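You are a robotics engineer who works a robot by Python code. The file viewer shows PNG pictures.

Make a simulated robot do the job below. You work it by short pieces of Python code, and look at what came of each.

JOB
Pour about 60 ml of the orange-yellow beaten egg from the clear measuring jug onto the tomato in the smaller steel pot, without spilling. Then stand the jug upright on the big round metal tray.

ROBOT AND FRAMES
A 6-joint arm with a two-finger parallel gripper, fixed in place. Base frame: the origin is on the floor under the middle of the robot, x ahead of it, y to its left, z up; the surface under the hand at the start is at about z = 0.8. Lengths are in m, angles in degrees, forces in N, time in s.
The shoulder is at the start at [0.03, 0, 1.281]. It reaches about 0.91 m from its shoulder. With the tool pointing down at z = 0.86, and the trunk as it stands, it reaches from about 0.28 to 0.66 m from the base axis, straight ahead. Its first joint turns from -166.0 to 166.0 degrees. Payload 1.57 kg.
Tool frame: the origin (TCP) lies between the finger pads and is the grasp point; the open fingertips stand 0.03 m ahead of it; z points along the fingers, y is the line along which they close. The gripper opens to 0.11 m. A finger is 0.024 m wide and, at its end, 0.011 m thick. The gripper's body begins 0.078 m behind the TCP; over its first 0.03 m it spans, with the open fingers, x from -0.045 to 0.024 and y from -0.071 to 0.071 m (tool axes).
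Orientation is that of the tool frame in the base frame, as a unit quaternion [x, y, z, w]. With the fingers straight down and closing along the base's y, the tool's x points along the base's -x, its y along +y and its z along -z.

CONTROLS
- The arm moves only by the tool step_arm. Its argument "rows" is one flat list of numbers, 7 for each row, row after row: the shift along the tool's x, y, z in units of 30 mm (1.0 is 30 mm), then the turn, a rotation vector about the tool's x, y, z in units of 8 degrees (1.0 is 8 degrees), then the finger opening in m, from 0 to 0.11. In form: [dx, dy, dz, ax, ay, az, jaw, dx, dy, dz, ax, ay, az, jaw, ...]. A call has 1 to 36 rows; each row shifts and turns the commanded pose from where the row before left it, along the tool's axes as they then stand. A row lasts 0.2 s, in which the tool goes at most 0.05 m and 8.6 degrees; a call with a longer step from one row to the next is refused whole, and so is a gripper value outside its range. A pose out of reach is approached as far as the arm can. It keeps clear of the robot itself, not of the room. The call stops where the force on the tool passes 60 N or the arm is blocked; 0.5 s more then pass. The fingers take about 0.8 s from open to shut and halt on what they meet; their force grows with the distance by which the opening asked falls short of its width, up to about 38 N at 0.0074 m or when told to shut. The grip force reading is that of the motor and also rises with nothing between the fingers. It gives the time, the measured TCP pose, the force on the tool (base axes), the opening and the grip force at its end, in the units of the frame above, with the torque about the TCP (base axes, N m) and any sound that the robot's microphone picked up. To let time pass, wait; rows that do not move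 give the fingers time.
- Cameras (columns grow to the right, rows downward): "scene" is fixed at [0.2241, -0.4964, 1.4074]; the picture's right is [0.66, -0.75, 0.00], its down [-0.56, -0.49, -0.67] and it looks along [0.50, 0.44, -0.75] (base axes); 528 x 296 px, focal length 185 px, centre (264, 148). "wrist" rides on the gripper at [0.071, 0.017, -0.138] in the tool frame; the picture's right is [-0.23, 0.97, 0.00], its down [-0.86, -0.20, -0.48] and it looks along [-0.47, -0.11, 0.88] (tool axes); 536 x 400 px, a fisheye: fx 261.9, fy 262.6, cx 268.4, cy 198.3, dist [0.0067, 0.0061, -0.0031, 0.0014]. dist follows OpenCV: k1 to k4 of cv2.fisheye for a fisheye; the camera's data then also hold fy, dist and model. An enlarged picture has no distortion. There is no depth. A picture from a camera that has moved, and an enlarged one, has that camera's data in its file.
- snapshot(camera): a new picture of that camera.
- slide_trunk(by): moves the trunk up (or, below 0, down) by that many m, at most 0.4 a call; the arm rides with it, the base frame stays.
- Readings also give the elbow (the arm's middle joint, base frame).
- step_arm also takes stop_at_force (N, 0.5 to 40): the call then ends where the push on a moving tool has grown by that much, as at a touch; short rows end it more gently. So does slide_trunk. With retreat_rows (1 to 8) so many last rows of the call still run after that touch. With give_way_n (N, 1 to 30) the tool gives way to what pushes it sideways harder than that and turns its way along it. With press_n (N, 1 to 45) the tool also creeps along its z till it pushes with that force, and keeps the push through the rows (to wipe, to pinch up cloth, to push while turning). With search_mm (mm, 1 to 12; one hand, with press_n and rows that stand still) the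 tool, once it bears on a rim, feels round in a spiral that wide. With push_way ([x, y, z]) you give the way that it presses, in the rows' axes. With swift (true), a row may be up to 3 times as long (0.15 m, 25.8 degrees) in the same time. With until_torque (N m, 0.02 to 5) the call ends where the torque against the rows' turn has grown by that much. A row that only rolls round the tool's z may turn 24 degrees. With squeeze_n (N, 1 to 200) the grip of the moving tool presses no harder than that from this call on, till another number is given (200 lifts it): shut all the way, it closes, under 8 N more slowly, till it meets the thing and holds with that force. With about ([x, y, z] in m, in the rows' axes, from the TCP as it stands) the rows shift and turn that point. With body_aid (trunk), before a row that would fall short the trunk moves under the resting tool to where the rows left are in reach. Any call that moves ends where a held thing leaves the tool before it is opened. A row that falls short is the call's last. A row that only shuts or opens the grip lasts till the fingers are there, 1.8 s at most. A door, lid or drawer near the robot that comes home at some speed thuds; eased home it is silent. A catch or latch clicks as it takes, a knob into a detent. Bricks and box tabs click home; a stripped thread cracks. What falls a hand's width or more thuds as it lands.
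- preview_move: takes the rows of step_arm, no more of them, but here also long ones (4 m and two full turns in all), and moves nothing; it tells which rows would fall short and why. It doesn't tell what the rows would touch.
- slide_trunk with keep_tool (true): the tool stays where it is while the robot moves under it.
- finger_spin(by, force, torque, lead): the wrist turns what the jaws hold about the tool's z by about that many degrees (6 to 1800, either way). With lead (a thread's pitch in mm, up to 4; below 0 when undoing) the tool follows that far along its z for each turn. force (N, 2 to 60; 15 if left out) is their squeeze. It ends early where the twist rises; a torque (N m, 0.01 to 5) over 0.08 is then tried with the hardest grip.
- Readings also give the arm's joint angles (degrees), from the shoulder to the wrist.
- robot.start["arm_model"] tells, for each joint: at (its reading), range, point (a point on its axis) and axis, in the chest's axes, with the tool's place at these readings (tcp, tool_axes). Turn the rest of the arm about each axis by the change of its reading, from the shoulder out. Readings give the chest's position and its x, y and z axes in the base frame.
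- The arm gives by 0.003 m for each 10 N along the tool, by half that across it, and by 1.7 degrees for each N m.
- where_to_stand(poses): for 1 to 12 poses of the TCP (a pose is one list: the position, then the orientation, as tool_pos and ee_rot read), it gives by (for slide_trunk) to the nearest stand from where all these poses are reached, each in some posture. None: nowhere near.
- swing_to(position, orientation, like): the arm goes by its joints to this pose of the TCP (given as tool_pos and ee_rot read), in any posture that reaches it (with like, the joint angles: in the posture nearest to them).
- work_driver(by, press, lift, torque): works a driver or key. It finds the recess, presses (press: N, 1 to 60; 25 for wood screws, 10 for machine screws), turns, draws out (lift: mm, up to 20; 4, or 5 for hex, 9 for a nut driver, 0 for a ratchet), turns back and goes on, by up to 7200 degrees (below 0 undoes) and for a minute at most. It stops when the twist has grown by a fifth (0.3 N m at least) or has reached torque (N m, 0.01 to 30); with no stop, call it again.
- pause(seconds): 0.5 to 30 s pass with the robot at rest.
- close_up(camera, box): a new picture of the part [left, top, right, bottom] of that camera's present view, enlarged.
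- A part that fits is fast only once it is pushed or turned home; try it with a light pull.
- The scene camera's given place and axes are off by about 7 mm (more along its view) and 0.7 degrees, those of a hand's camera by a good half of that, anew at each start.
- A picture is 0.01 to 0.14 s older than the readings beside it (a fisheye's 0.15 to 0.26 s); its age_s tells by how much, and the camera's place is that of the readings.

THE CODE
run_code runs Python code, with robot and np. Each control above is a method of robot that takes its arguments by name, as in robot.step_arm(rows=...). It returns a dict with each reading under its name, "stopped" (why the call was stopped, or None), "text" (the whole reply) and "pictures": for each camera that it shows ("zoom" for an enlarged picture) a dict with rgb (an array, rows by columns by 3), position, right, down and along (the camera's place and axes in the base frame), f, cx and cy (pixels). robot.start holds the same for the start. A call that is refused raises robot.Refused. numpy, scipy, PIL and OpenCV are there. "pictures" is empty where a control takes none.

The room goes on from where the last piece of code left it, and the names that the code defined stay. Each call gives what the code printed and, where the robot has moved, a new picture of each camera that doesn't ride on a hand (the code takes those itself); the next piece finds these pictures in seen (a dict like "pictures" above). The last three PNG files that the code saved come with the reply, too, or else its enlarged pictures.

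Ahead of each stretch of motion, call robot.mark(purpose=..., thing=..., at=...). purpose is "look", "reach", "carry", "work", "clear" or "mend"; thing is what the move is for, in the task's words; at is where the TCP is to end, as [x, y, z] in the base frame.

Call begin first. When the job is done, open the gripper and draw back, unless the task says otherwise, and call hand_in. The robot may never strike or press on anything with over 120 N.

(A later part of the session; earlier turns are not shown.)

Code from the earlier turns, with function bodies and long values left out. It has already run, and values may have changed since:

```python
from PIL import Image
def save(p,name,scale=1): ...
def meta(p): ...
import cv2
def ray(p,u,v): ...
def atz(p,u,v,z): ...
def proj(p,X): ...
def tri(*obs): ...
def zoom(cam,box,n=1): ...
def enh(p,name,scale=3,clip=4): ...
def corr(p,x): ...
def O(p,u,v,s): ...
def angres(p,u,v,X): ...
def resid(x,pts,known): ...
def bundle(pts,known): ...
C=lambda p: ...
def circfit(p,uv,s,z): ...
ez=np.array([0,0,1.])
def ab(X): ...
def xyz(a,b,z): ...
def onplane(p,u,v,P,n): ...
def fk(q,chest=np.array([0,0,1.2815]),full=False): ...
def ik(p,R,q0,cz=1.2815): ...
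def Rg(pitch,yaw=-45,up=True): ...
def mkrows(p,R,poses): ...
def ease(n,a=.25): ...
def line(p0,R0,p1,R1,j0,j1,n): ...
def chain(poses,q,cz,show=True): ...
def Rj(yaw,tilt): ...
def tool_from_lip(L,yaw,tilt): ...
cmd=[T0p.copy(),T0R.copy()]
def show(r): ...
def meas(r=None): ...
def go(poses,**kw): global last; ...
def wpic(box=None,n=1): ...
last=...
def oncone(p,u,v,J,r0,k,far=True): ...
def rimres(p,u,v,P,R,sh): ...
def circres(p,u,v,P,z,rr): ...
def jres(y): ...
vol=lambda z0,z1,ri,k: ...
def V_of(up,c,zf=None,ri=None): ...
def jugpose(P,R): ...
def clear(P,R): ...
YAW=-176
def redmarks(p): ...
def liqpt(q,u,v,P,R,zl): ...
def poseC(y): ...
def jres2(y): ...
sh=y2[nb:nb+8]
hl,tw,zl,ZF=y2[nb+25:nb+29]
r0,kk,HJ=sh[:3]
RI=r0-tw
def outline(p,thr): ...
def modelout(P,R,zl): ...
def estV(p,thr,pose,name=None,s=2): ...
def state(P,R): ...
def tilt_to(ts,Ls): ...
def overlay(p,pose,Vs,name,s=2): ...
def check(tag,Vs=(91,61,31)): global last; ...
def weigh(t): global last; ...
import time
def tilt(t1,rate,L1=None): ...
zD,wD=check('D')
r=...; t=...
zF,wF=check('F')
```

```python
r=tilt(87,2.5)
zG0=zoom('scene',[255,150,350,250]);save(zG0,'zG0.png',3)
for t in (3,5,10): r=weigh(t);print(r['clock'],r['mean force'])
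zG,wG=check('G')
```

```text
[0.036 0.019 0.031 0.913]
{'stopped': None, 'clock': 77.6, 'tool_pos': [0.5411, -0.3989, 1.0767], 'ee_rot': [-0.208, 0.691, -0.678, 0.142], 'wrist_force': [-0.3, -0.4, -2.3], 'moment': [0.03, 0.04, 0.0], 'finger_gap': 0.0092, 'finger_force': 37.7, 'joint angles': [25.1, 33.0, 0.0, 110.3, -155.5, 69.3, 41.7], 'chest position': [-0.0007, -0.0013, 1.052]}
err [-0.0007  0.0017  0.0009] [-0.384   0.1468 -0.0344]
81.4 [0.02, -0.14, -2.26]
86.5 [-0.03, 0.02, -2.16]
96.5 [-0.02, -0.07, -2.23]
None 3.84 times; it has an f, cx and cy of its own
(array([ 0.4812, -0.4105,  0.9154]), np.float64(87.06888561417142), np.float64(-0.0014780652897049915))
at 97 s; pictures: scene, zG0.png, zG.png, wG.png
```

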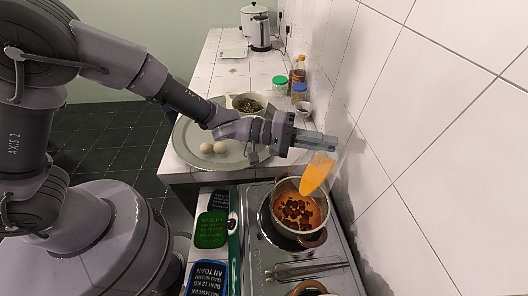

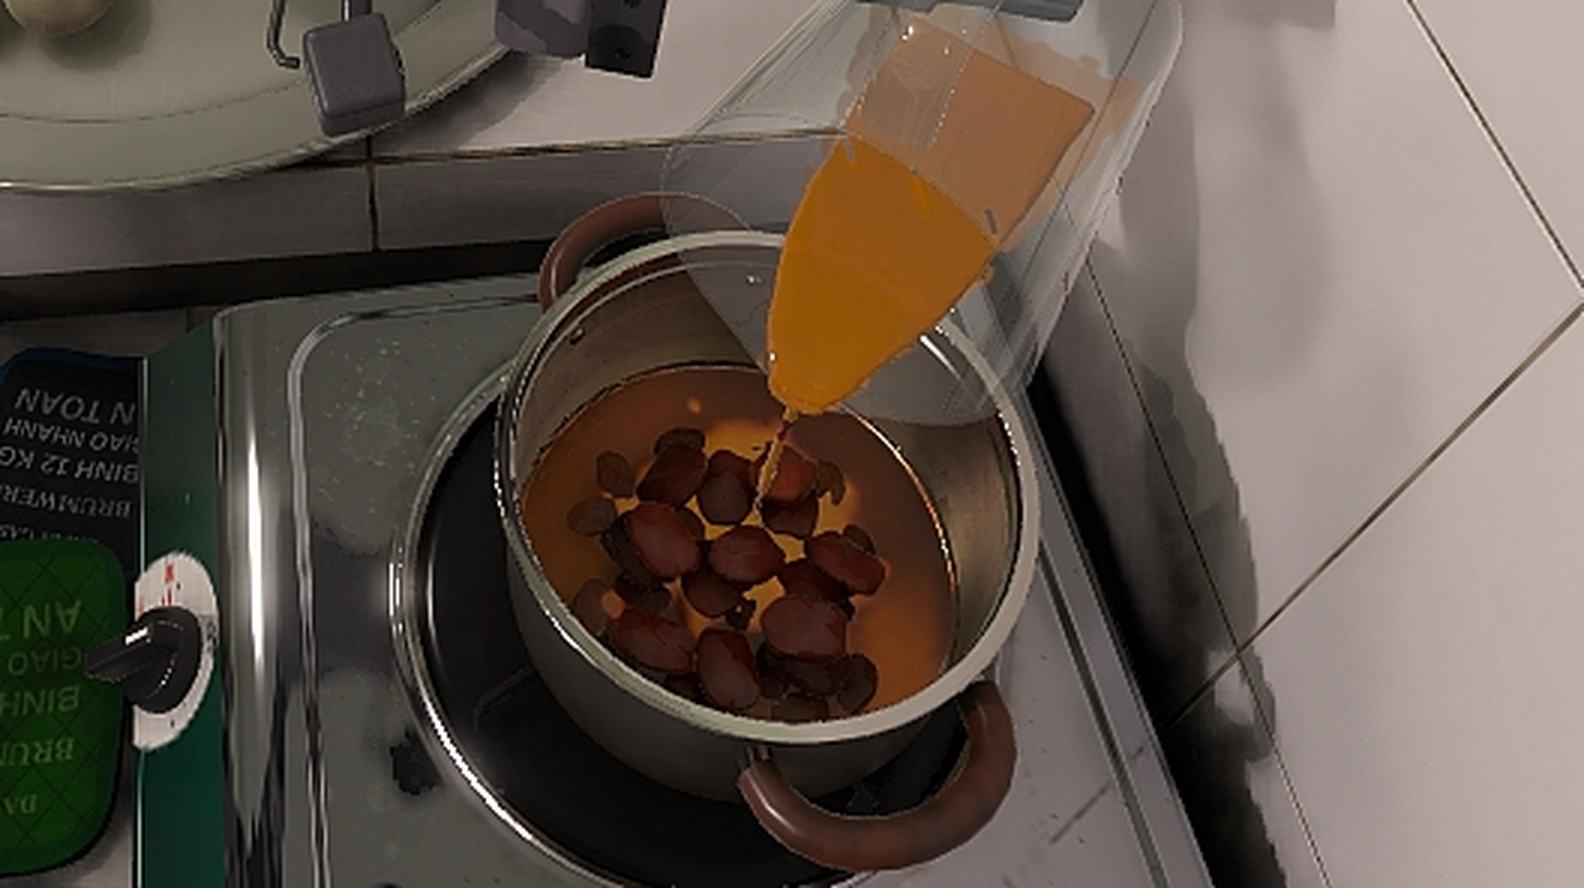

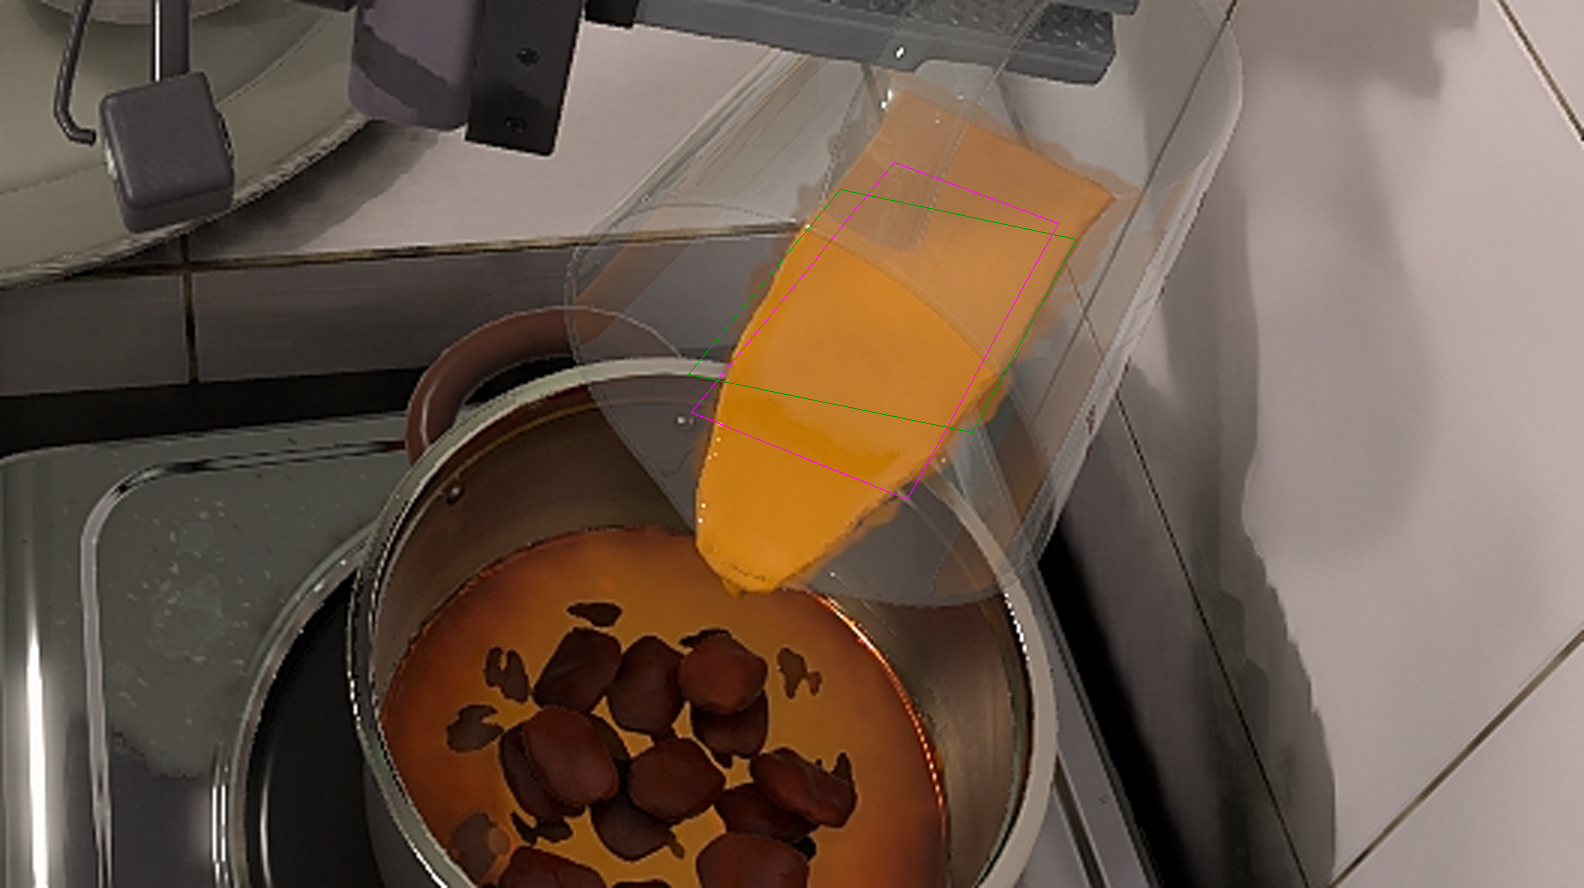

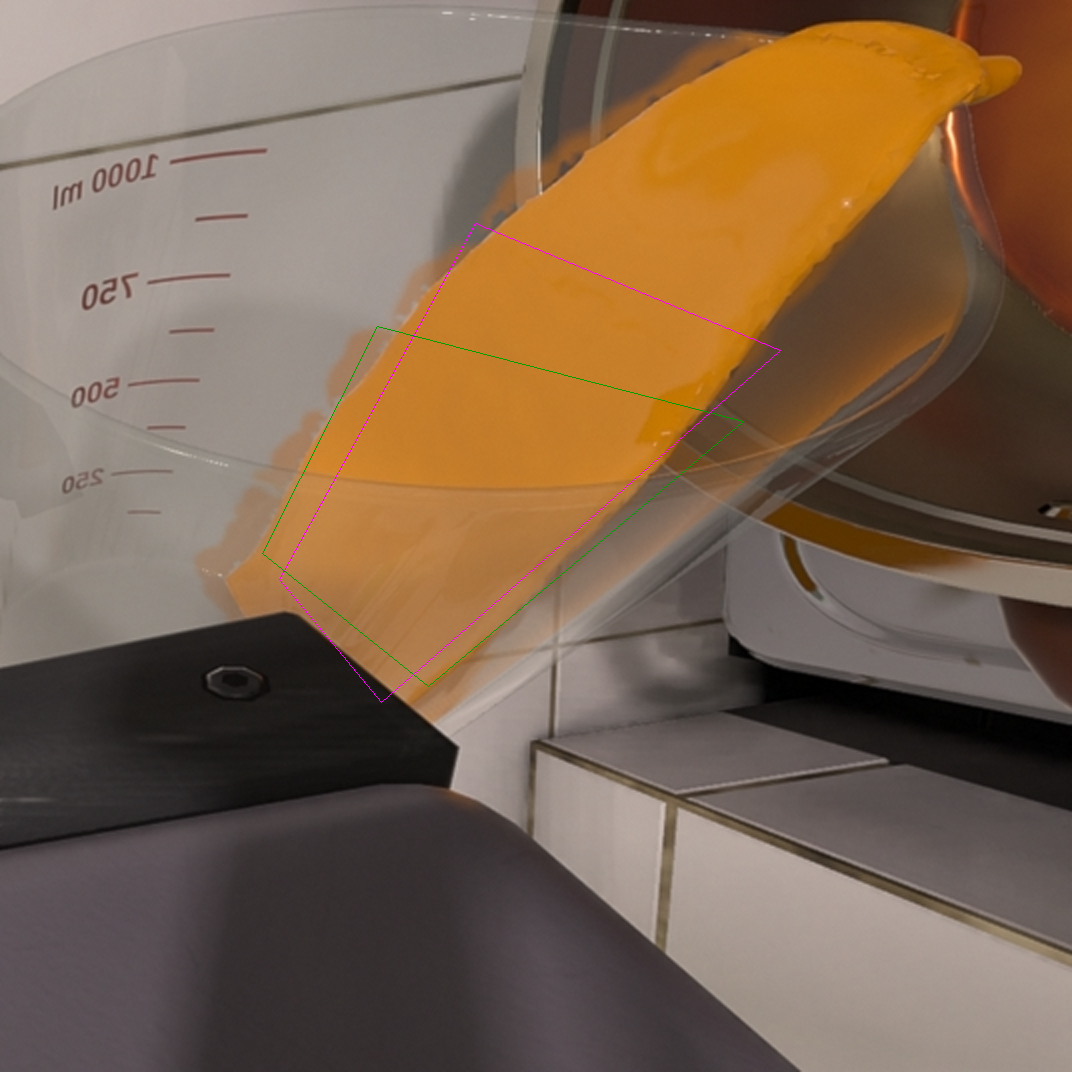

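```python
poseG=jugpose(*meas())
def unwrap(p,pose):
    P,R=pose;q=C(p);a=np.radians(np.linspace(-80,80,321));z=np.linspace(HJ,ZF,282)
    A,Z=np.meshgrid(a,z);r=RI+kk*Z+sh[3]*np.exp(-(A/sh[4])**2)*np.clip((Z-.10)/.0462,0,1)**1.5
    X=P+np.stack([r*np.cos(A),r*np.sin(A),Z],-1).reshape(-1,3)@R.T;uv=proj(q,X).reshape(*A.shape,2).astype('float32')-.5
    im=cv2.remap(np.asarray(p['rgb']).astype('uint8'),uv[...,0],uv[...,1],cv2.INTER_LINEAR)
    for d in range(0,321,20): im[::4,d]=(0,0,255) if d!=160 else (0,0,0)
    return im
def strip(pairs,name):
    ims=[np.vstack([unwrap(z,jugpose(w['toolp'],w['toolR'])),unwrap(w,jugpose(w['toolp'],w['toolR']))]) for z,w in pairs]
    im=np.hstack(ims);Image.fromarray(cv2.resize(im,None,fx=1.5,fy=1.5)).save(name)
r=weigh(10);print(r['clock'],r['mean force'])
zH,wH=check('H',Vs=())
strip([(zD,wD),(zF,wF),(zH,wH)],'un.png')
```

```text
110.0 [0.0, -0.07, -2.15]
None 3.84 times; it has an f, cx and cy of its own
(array([ 0.4812, -0.4105,  0.9154]), np.float64(87.06888561417142), np.float64(-0.0014780652897049915))
at 110 s; pictures: scene, zH.png, wH.png, un.png
```

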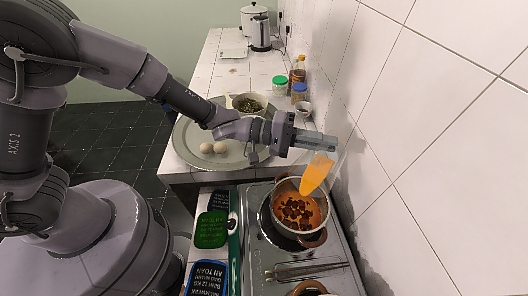

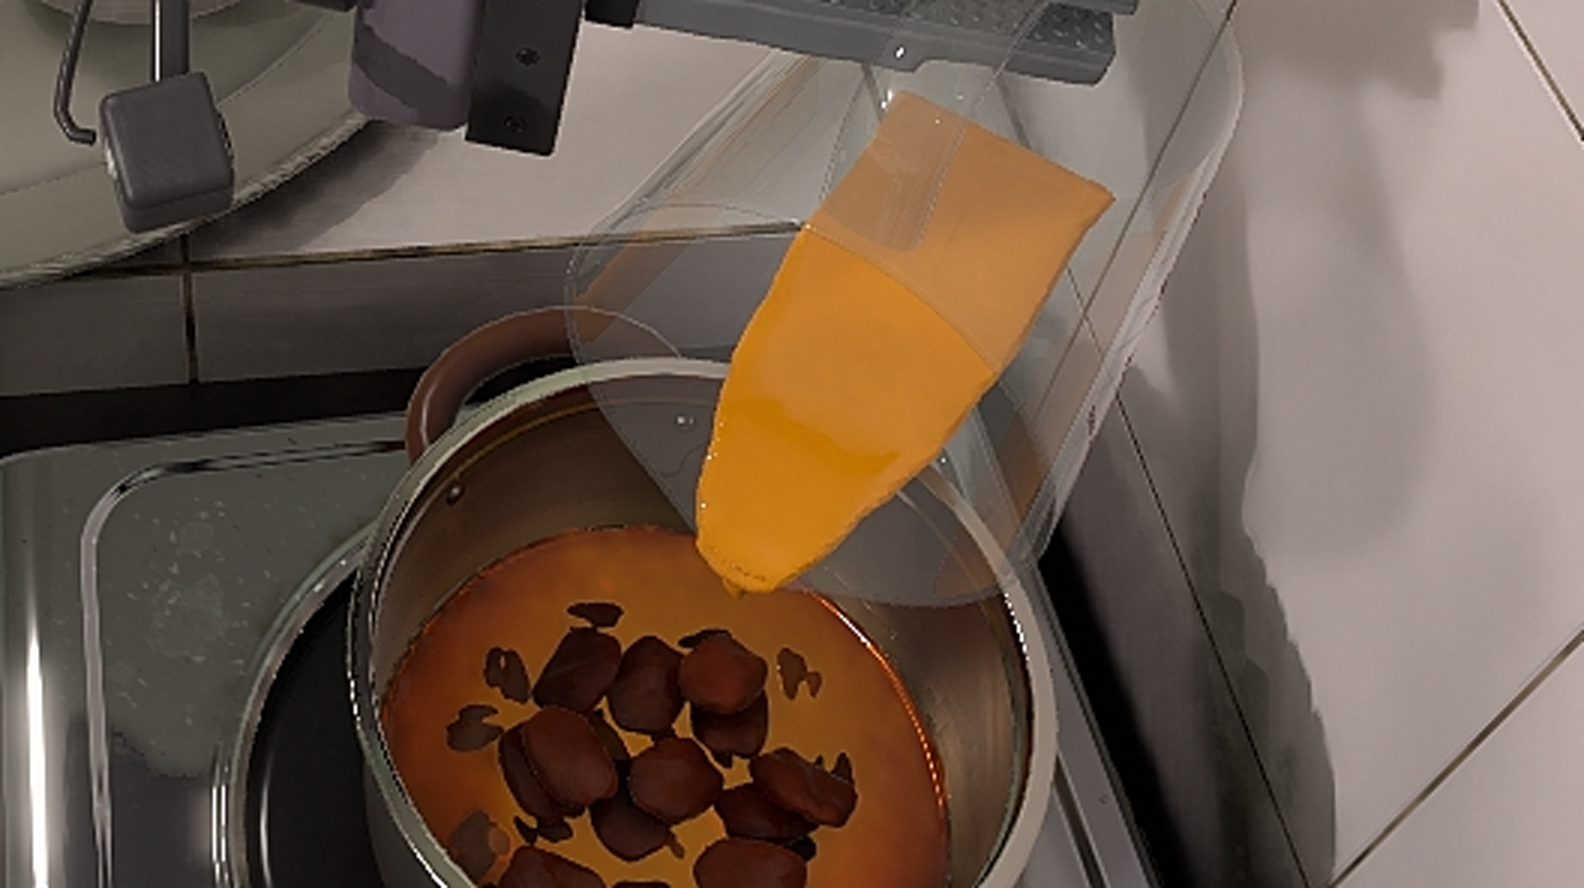

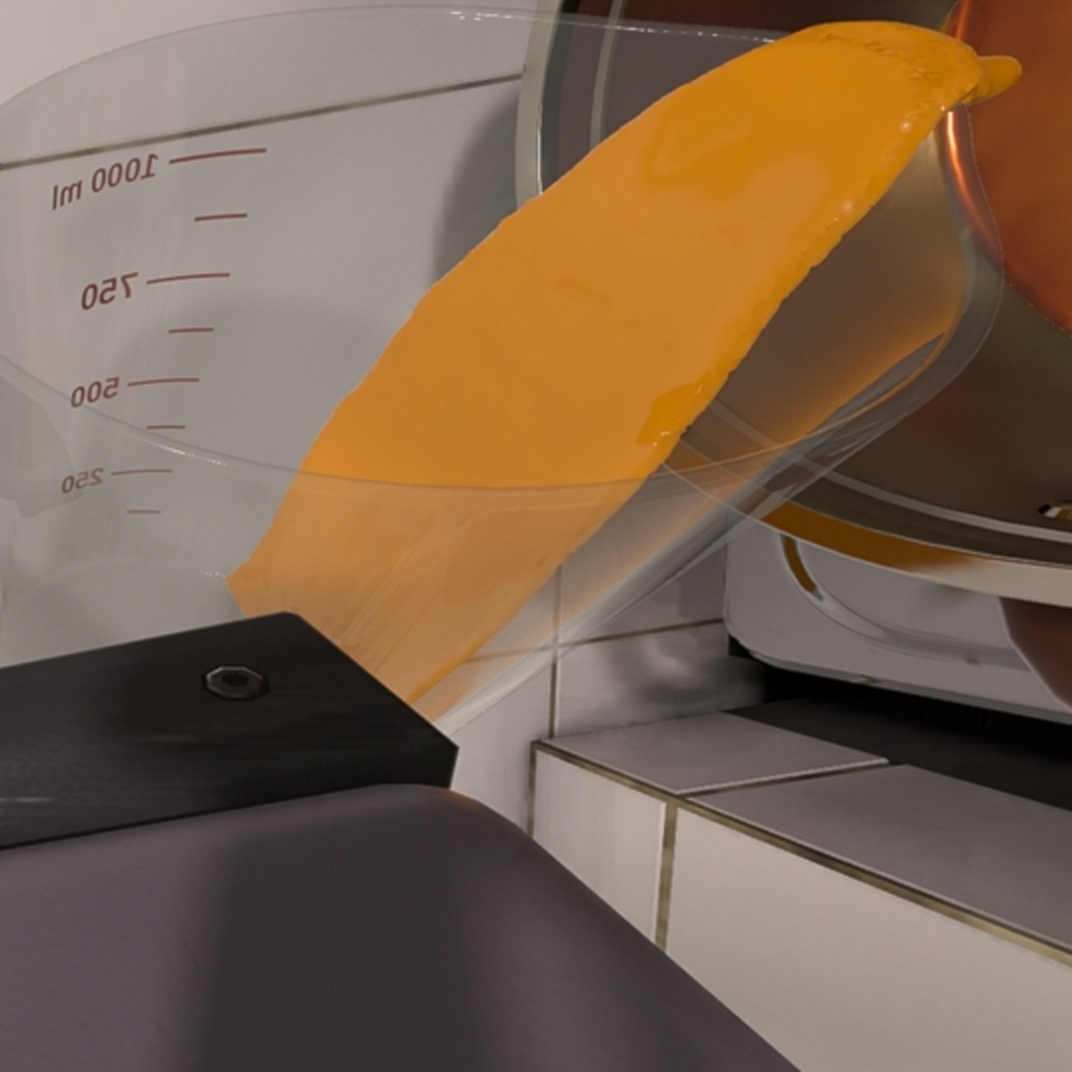

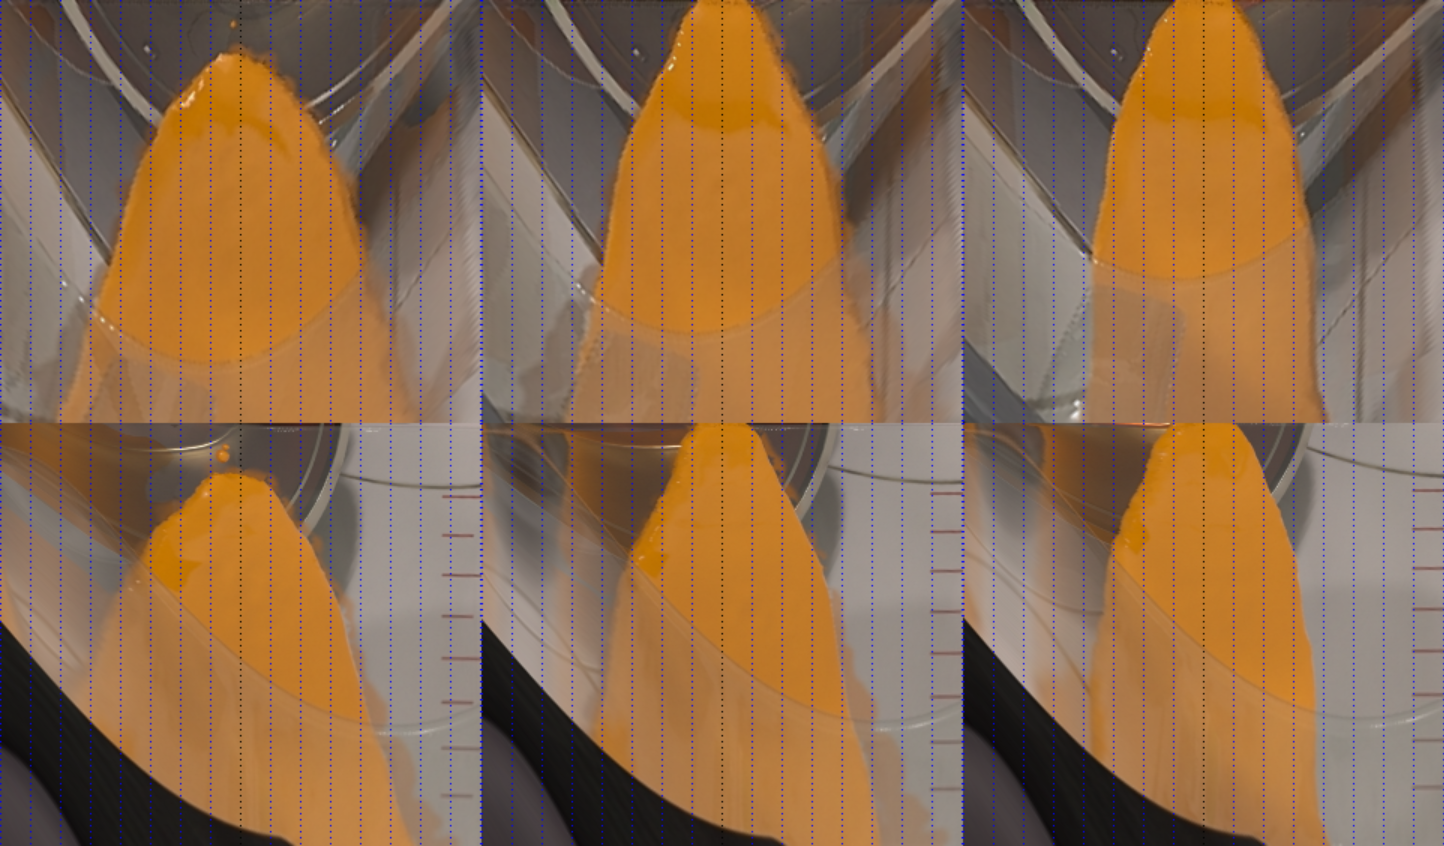

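```python
def Vprof(ys,phs,hx):
    y=np.linspace(0,423,424);z=HJ-(HJ-ZF)*y/423;p=np.radians(np.interp(y,ys,phs));r=RI+kk*z
    b=sh[3]*np.clip((z-.10)/.0462,0,1)**1.5*(1-np.exp(-(p/sh[4])**2));w=2*r*np.sin(p)
    return np.sum(r*r*(p-np.sin(p)*np.cos(p))+w*hx+.55*w*b)*(HJ-ZF)/423*1e6
prD=([0,52,70,100,150,200,250,300,350,423],[0,0,11,20,30.5,37,41,46,51.5,58])
YS=[0,50,100,150,200,250,300,350,423]
prF=(YS,[8,16,24,32.5,36,39,42,45.5,51]);prH=(YS,[9,17.5,25,30.5,33,35.5,36.5,37,40])
for hx in (0,.001,.002,.003):print(hx,[round(Vprof(*p,hx),1) for p in (prD,prF,prH)])
r=tilt(90.5,2.5)
for t in (4,10,10): r=weigh(t);print(r['clock'],r['mean force'])
zI,wI=check('I',Vs=())
strip([(zH,wH),(zI,wI)],'un.png')
```

```text
0 [np.float64(73.6), np.float64(62.5), np.float64(43.6)]
0.001 [np.float64(81.2), np.float64(70.6), np.float64(50.9)]
0.002 [np.float64(88.8), np.float64(78.6), np.float64(58.3)]
0.003 [np.float64(96.5), np.float64(86.6), np.float64(65.7)]
[0.038 0.019 0.031 0.913]
{'stopped': None, 'clock': 111.9, 'tool_pos': [0.5308, -0.3988, 1.0814], 'ee_rot': [-0.185, 0.689, -0.682, 0.162], 'wrist_force': [-0.4, 0.1, -1.7], 'moment': [0.0, 0.05, 0.03], 'finger_gap': 0.0095, 'finger_force': 37.9, 'joint angles': [25.6, 32.3, 0.0, 112.2, -157.7, 71.8, 45.3], 'chest position': [-0.0006, -0.0012, 1.052]}
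err [-0.0004  0.0009  0.0022] [-0.2377  0.1426 -0.3373]
116.0 [-0.01, 0.01, -2.06]
126.0 [0.0, -0.09, -1.95]
136.1 [0.05, 0.07, -1.9]
None 3.84 times; it has an f, cx and cy of its own
(array([ 0.4801, -0.4103,  0.9164]), np.float64(90.34185645819535), np.float64(0.00397339402024665))
at 136 s; pictures: scene, zI.png, wI.png, un.png
```

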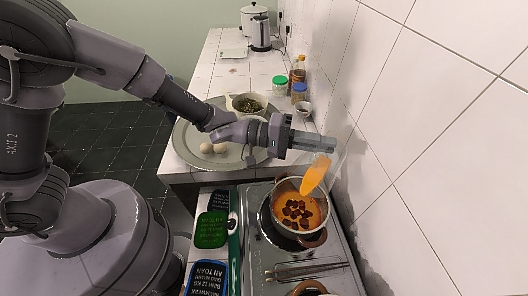

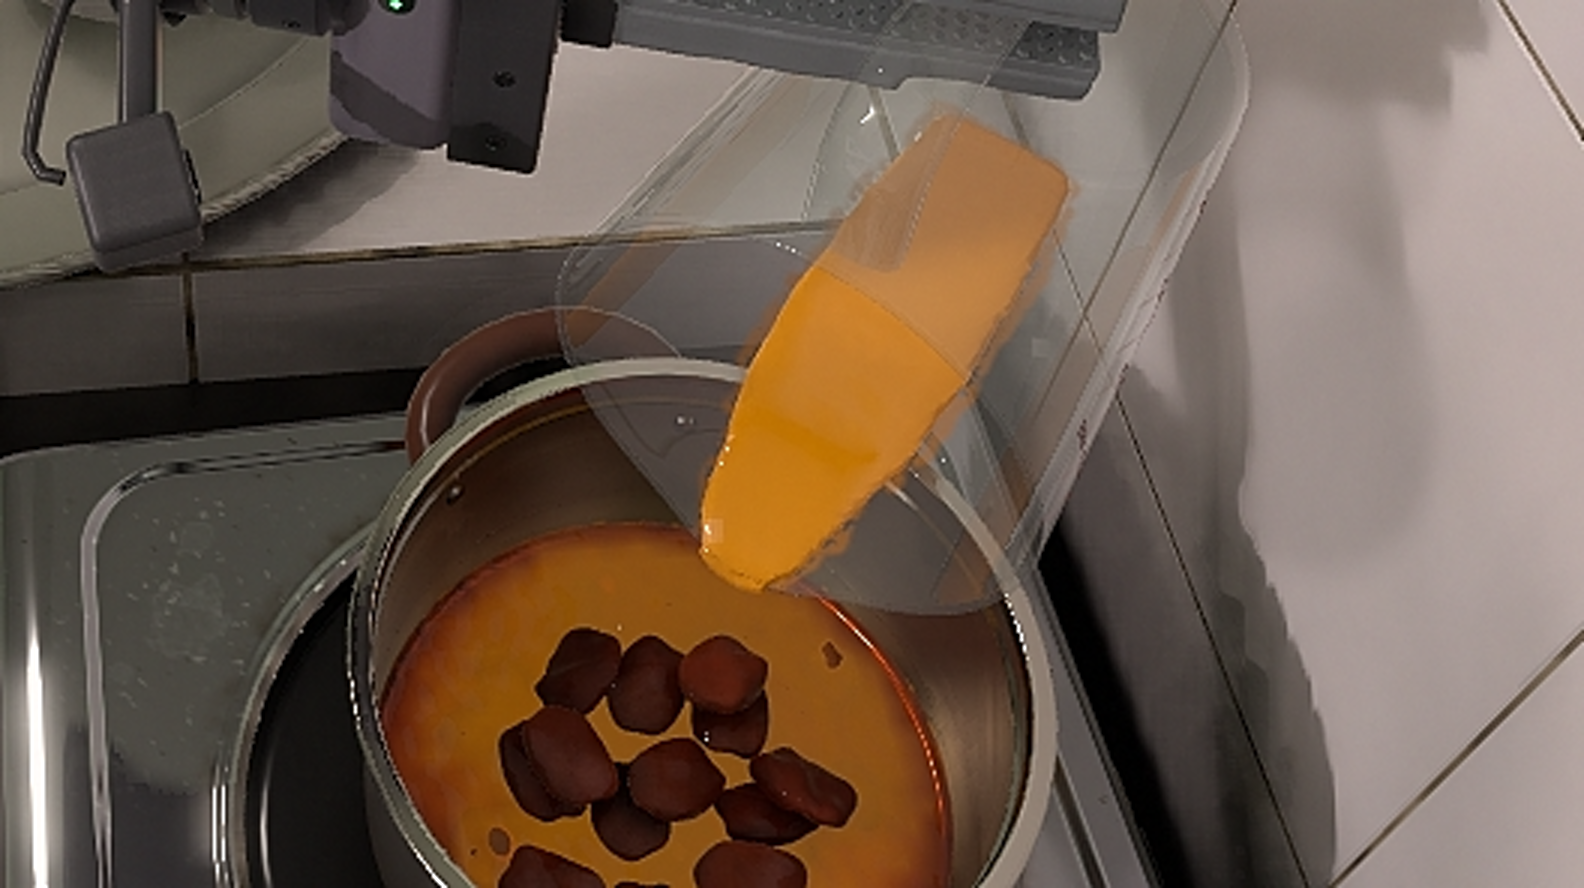

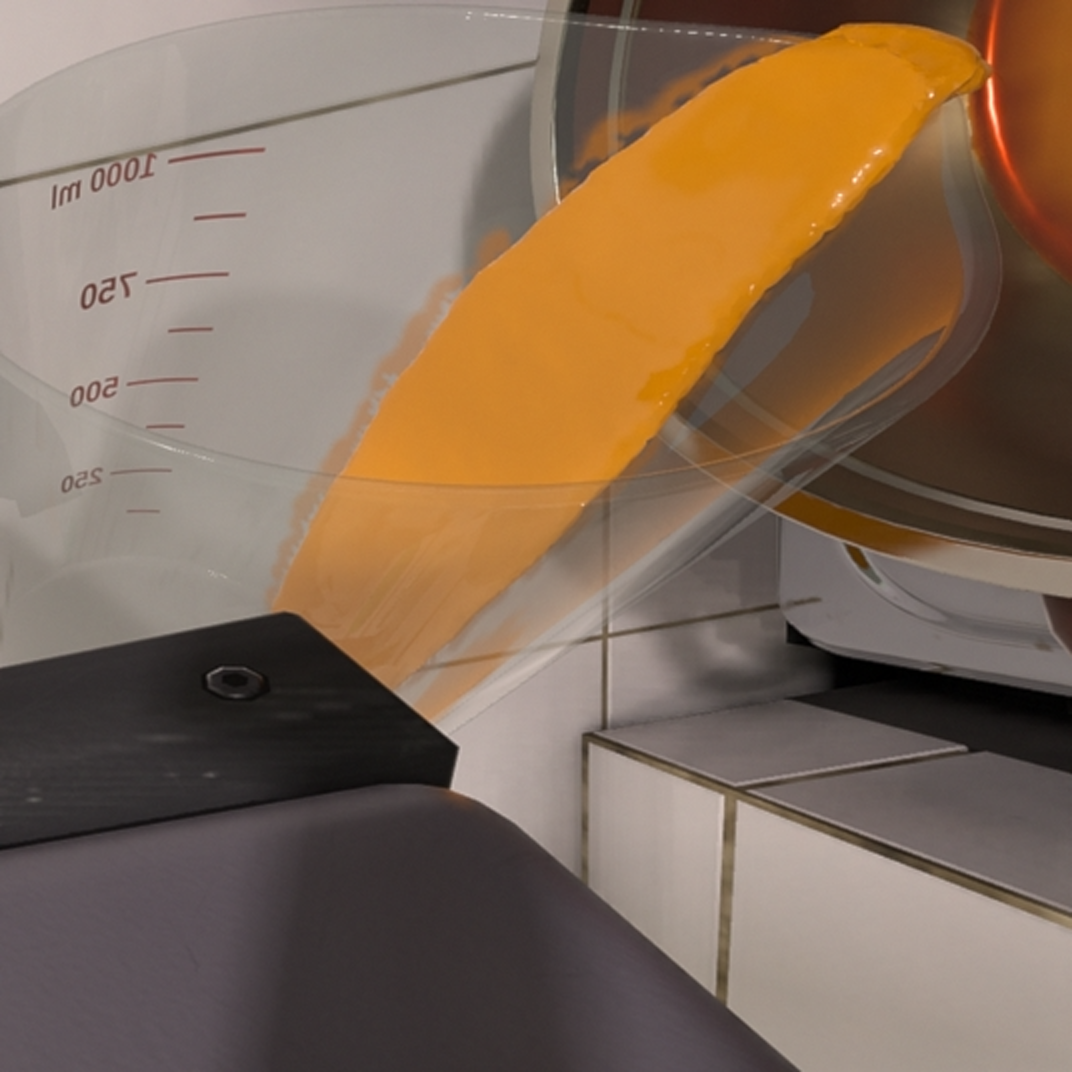

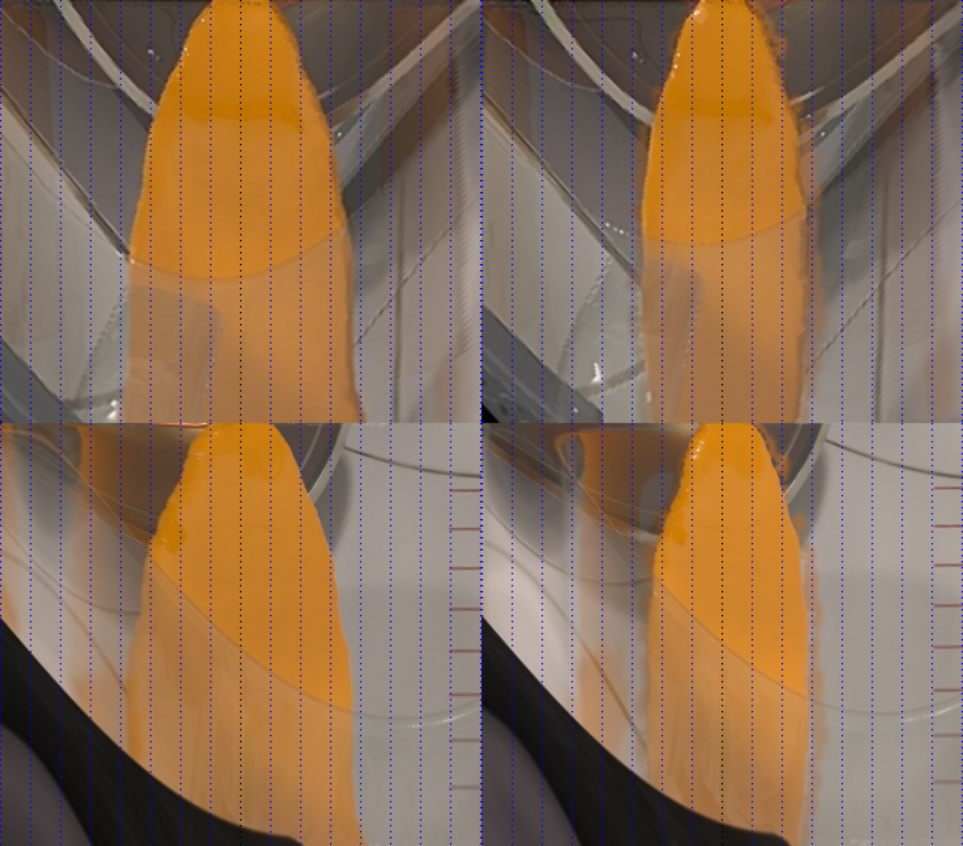

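```python
prI=(YS,[7.5,15.5,21,25,26.7,26.7,26.5,26,24])
for hx in (.0015,.002,.0022,.003):print(hx,[round(Vprof(*p,hx),1) for p in (prD,prF,prH,prI)])
r=weigh(20);print(r['clock'],r['mean force'])
zJ,wJ=check('J',Vs=())
strip([(zH,wH),(zI,wI),(zJ,wJ)],'un.png')
```

```text
0.0015 [np.float64(85.0), np.float64(74.6), np.float64(54.6), np.float64(28.0)]
0.002 [np.float64(88.8), np.float64(78.6), np.float64(58.3), np.float64(30.9)]
0.0022 [np.float64(90.4), np.float64(80.2), np.float64(59.8), np.float64(32.0)]
0.003 [np.float64(96.5), np.float64(86.6), np.float64(65.7), np.float64(36.6)]
156.1 [-0.01, 0.06, -1.94]
None 3.84 times; it has an f, cx and cy of its own
(array([ 0.4801, -0.4103,  0.9165]), np.float64(90.34185645819535), np.float64(0.00397339402024665))
at 156 s; pictures: scene, zJ.png, wJ.png, un.png
```

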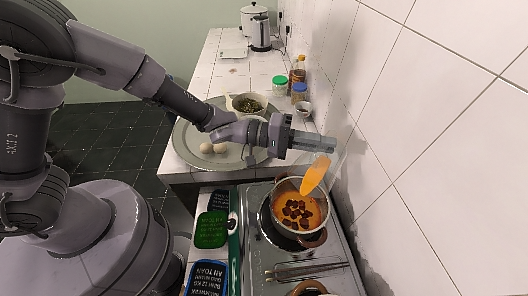

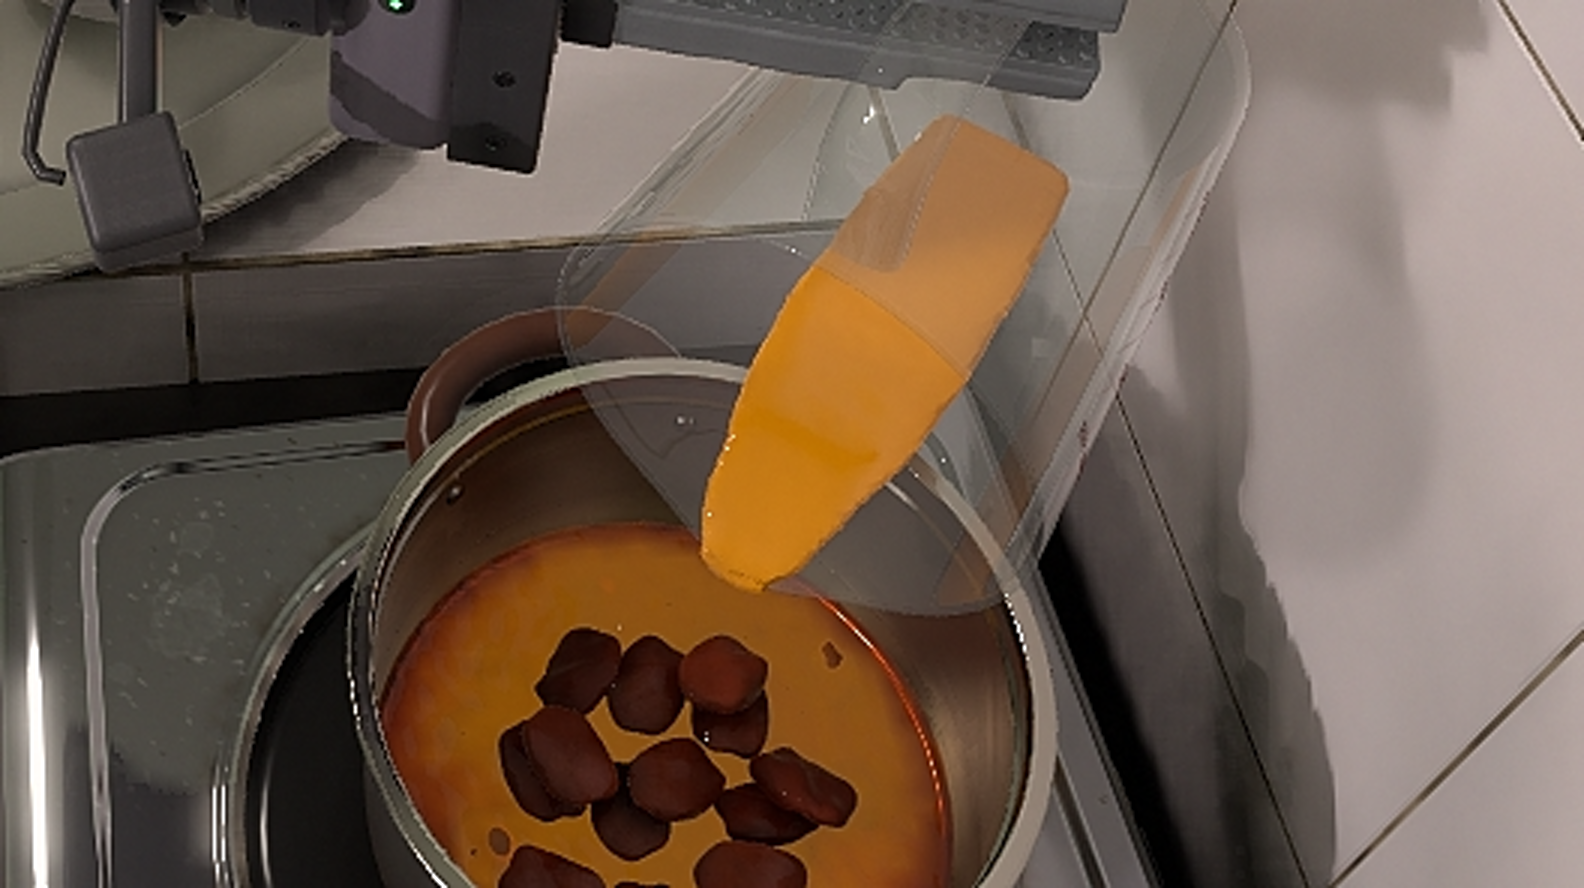

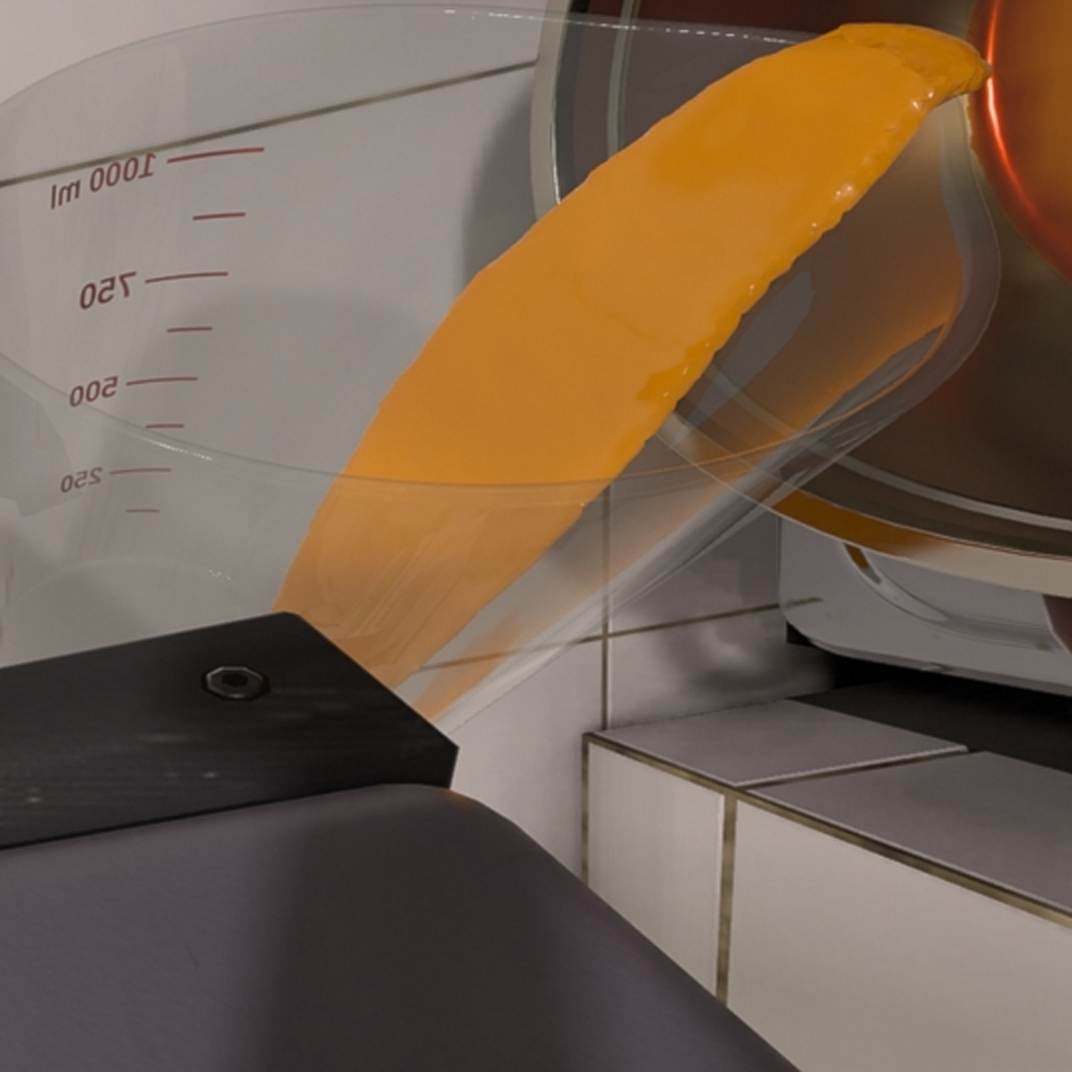

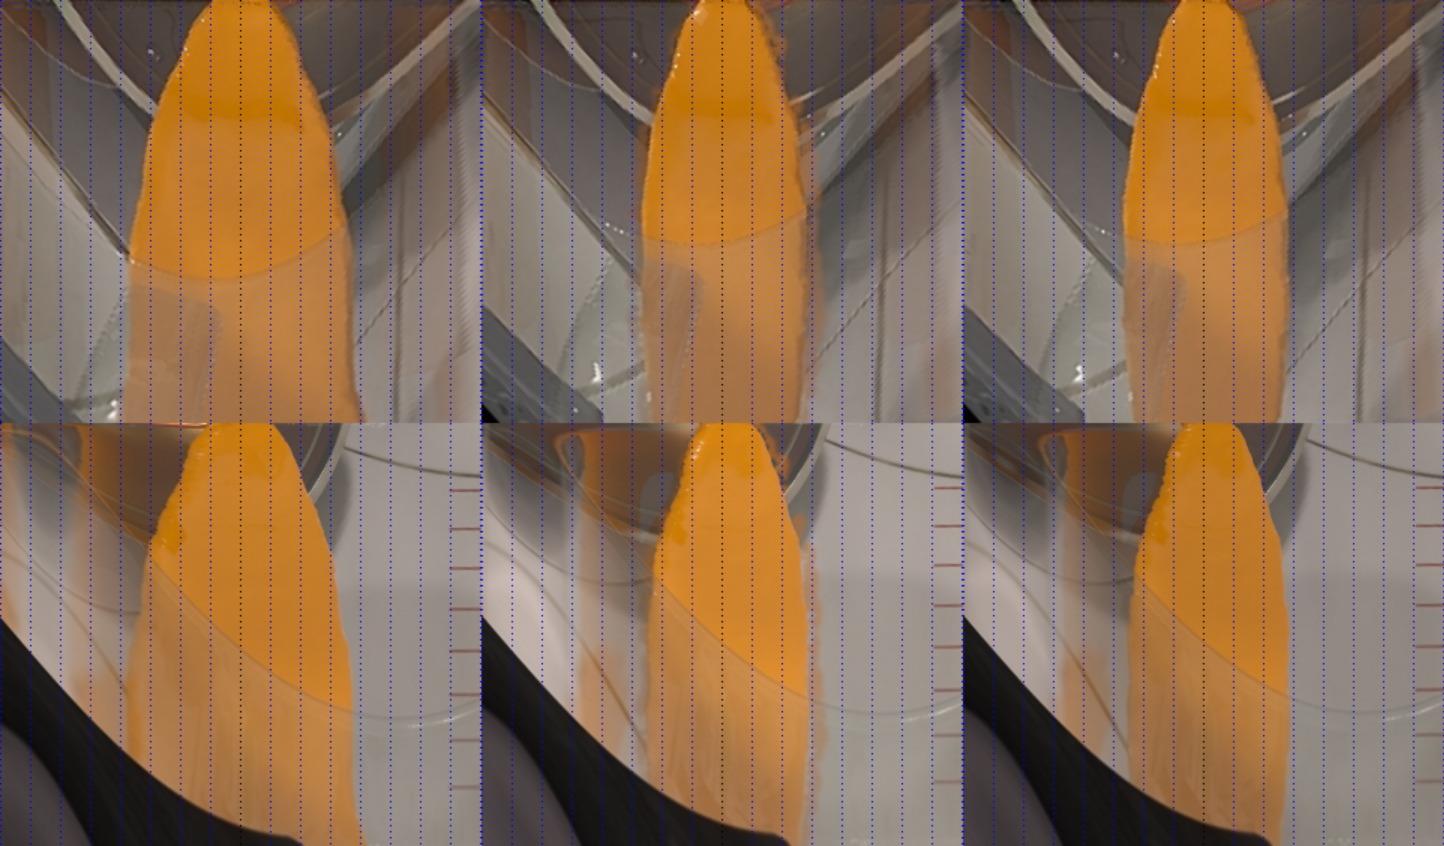

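```python
La,ta,_=state(*cmd)
ts=ta+(55-ta)*ease(14,.3)
Ls=[np.array([.480,-.409,np.interp(t,[55,63,73.5,80,91],[.963,.946,.924,.915,.914])]) for t in ts]
ps=tilt_to(ts,Ls);print(np.min([clear(P,R) for P,R,j in ps],0))
robot.mark(purpose='work',thing='beaten egg',at=[float(v) for v in ps[-1][0]])
r=go(ps)
r=weigh(4);print(r['mean force'])
zK,wK=check('K',Vs=(40,30,20))
```

```text
[0.024 0.019 0.022 0.896]
{'stopped': None, 'clock': 159.6, 'tool_pos': [0.6163, -0.393, 1.0688], 'ee_rot': [-0.386, 0.693, -0.607, -0.058], 'wrist_force': [-0.1, -0.1, -1.5], 'moment': [0.02, -0.04, 0.0], 'finger_gap': 0.0095, 'finger_force': 37.8, 'joint angles': [19.9, 39.9, 0.0, 86.8, -119.8, 54.3, -12.0], 'chest position': [-0.0006, -0.0012, 1.052]}
err [-0.001   0.0006  0.001 ] [-0.1305 -0.0072 -0.2398]
[0.07, 0.03, -1.95]
None 3.84 times; it has an f, cx and cy of its own
(array([ 0.4795, -0.41  ,  0.9641]), np.float64(54.905452405843164), np.float64(0.004163045780984833))
at 164 s; pictures: scene, zK.png, wK.png
```

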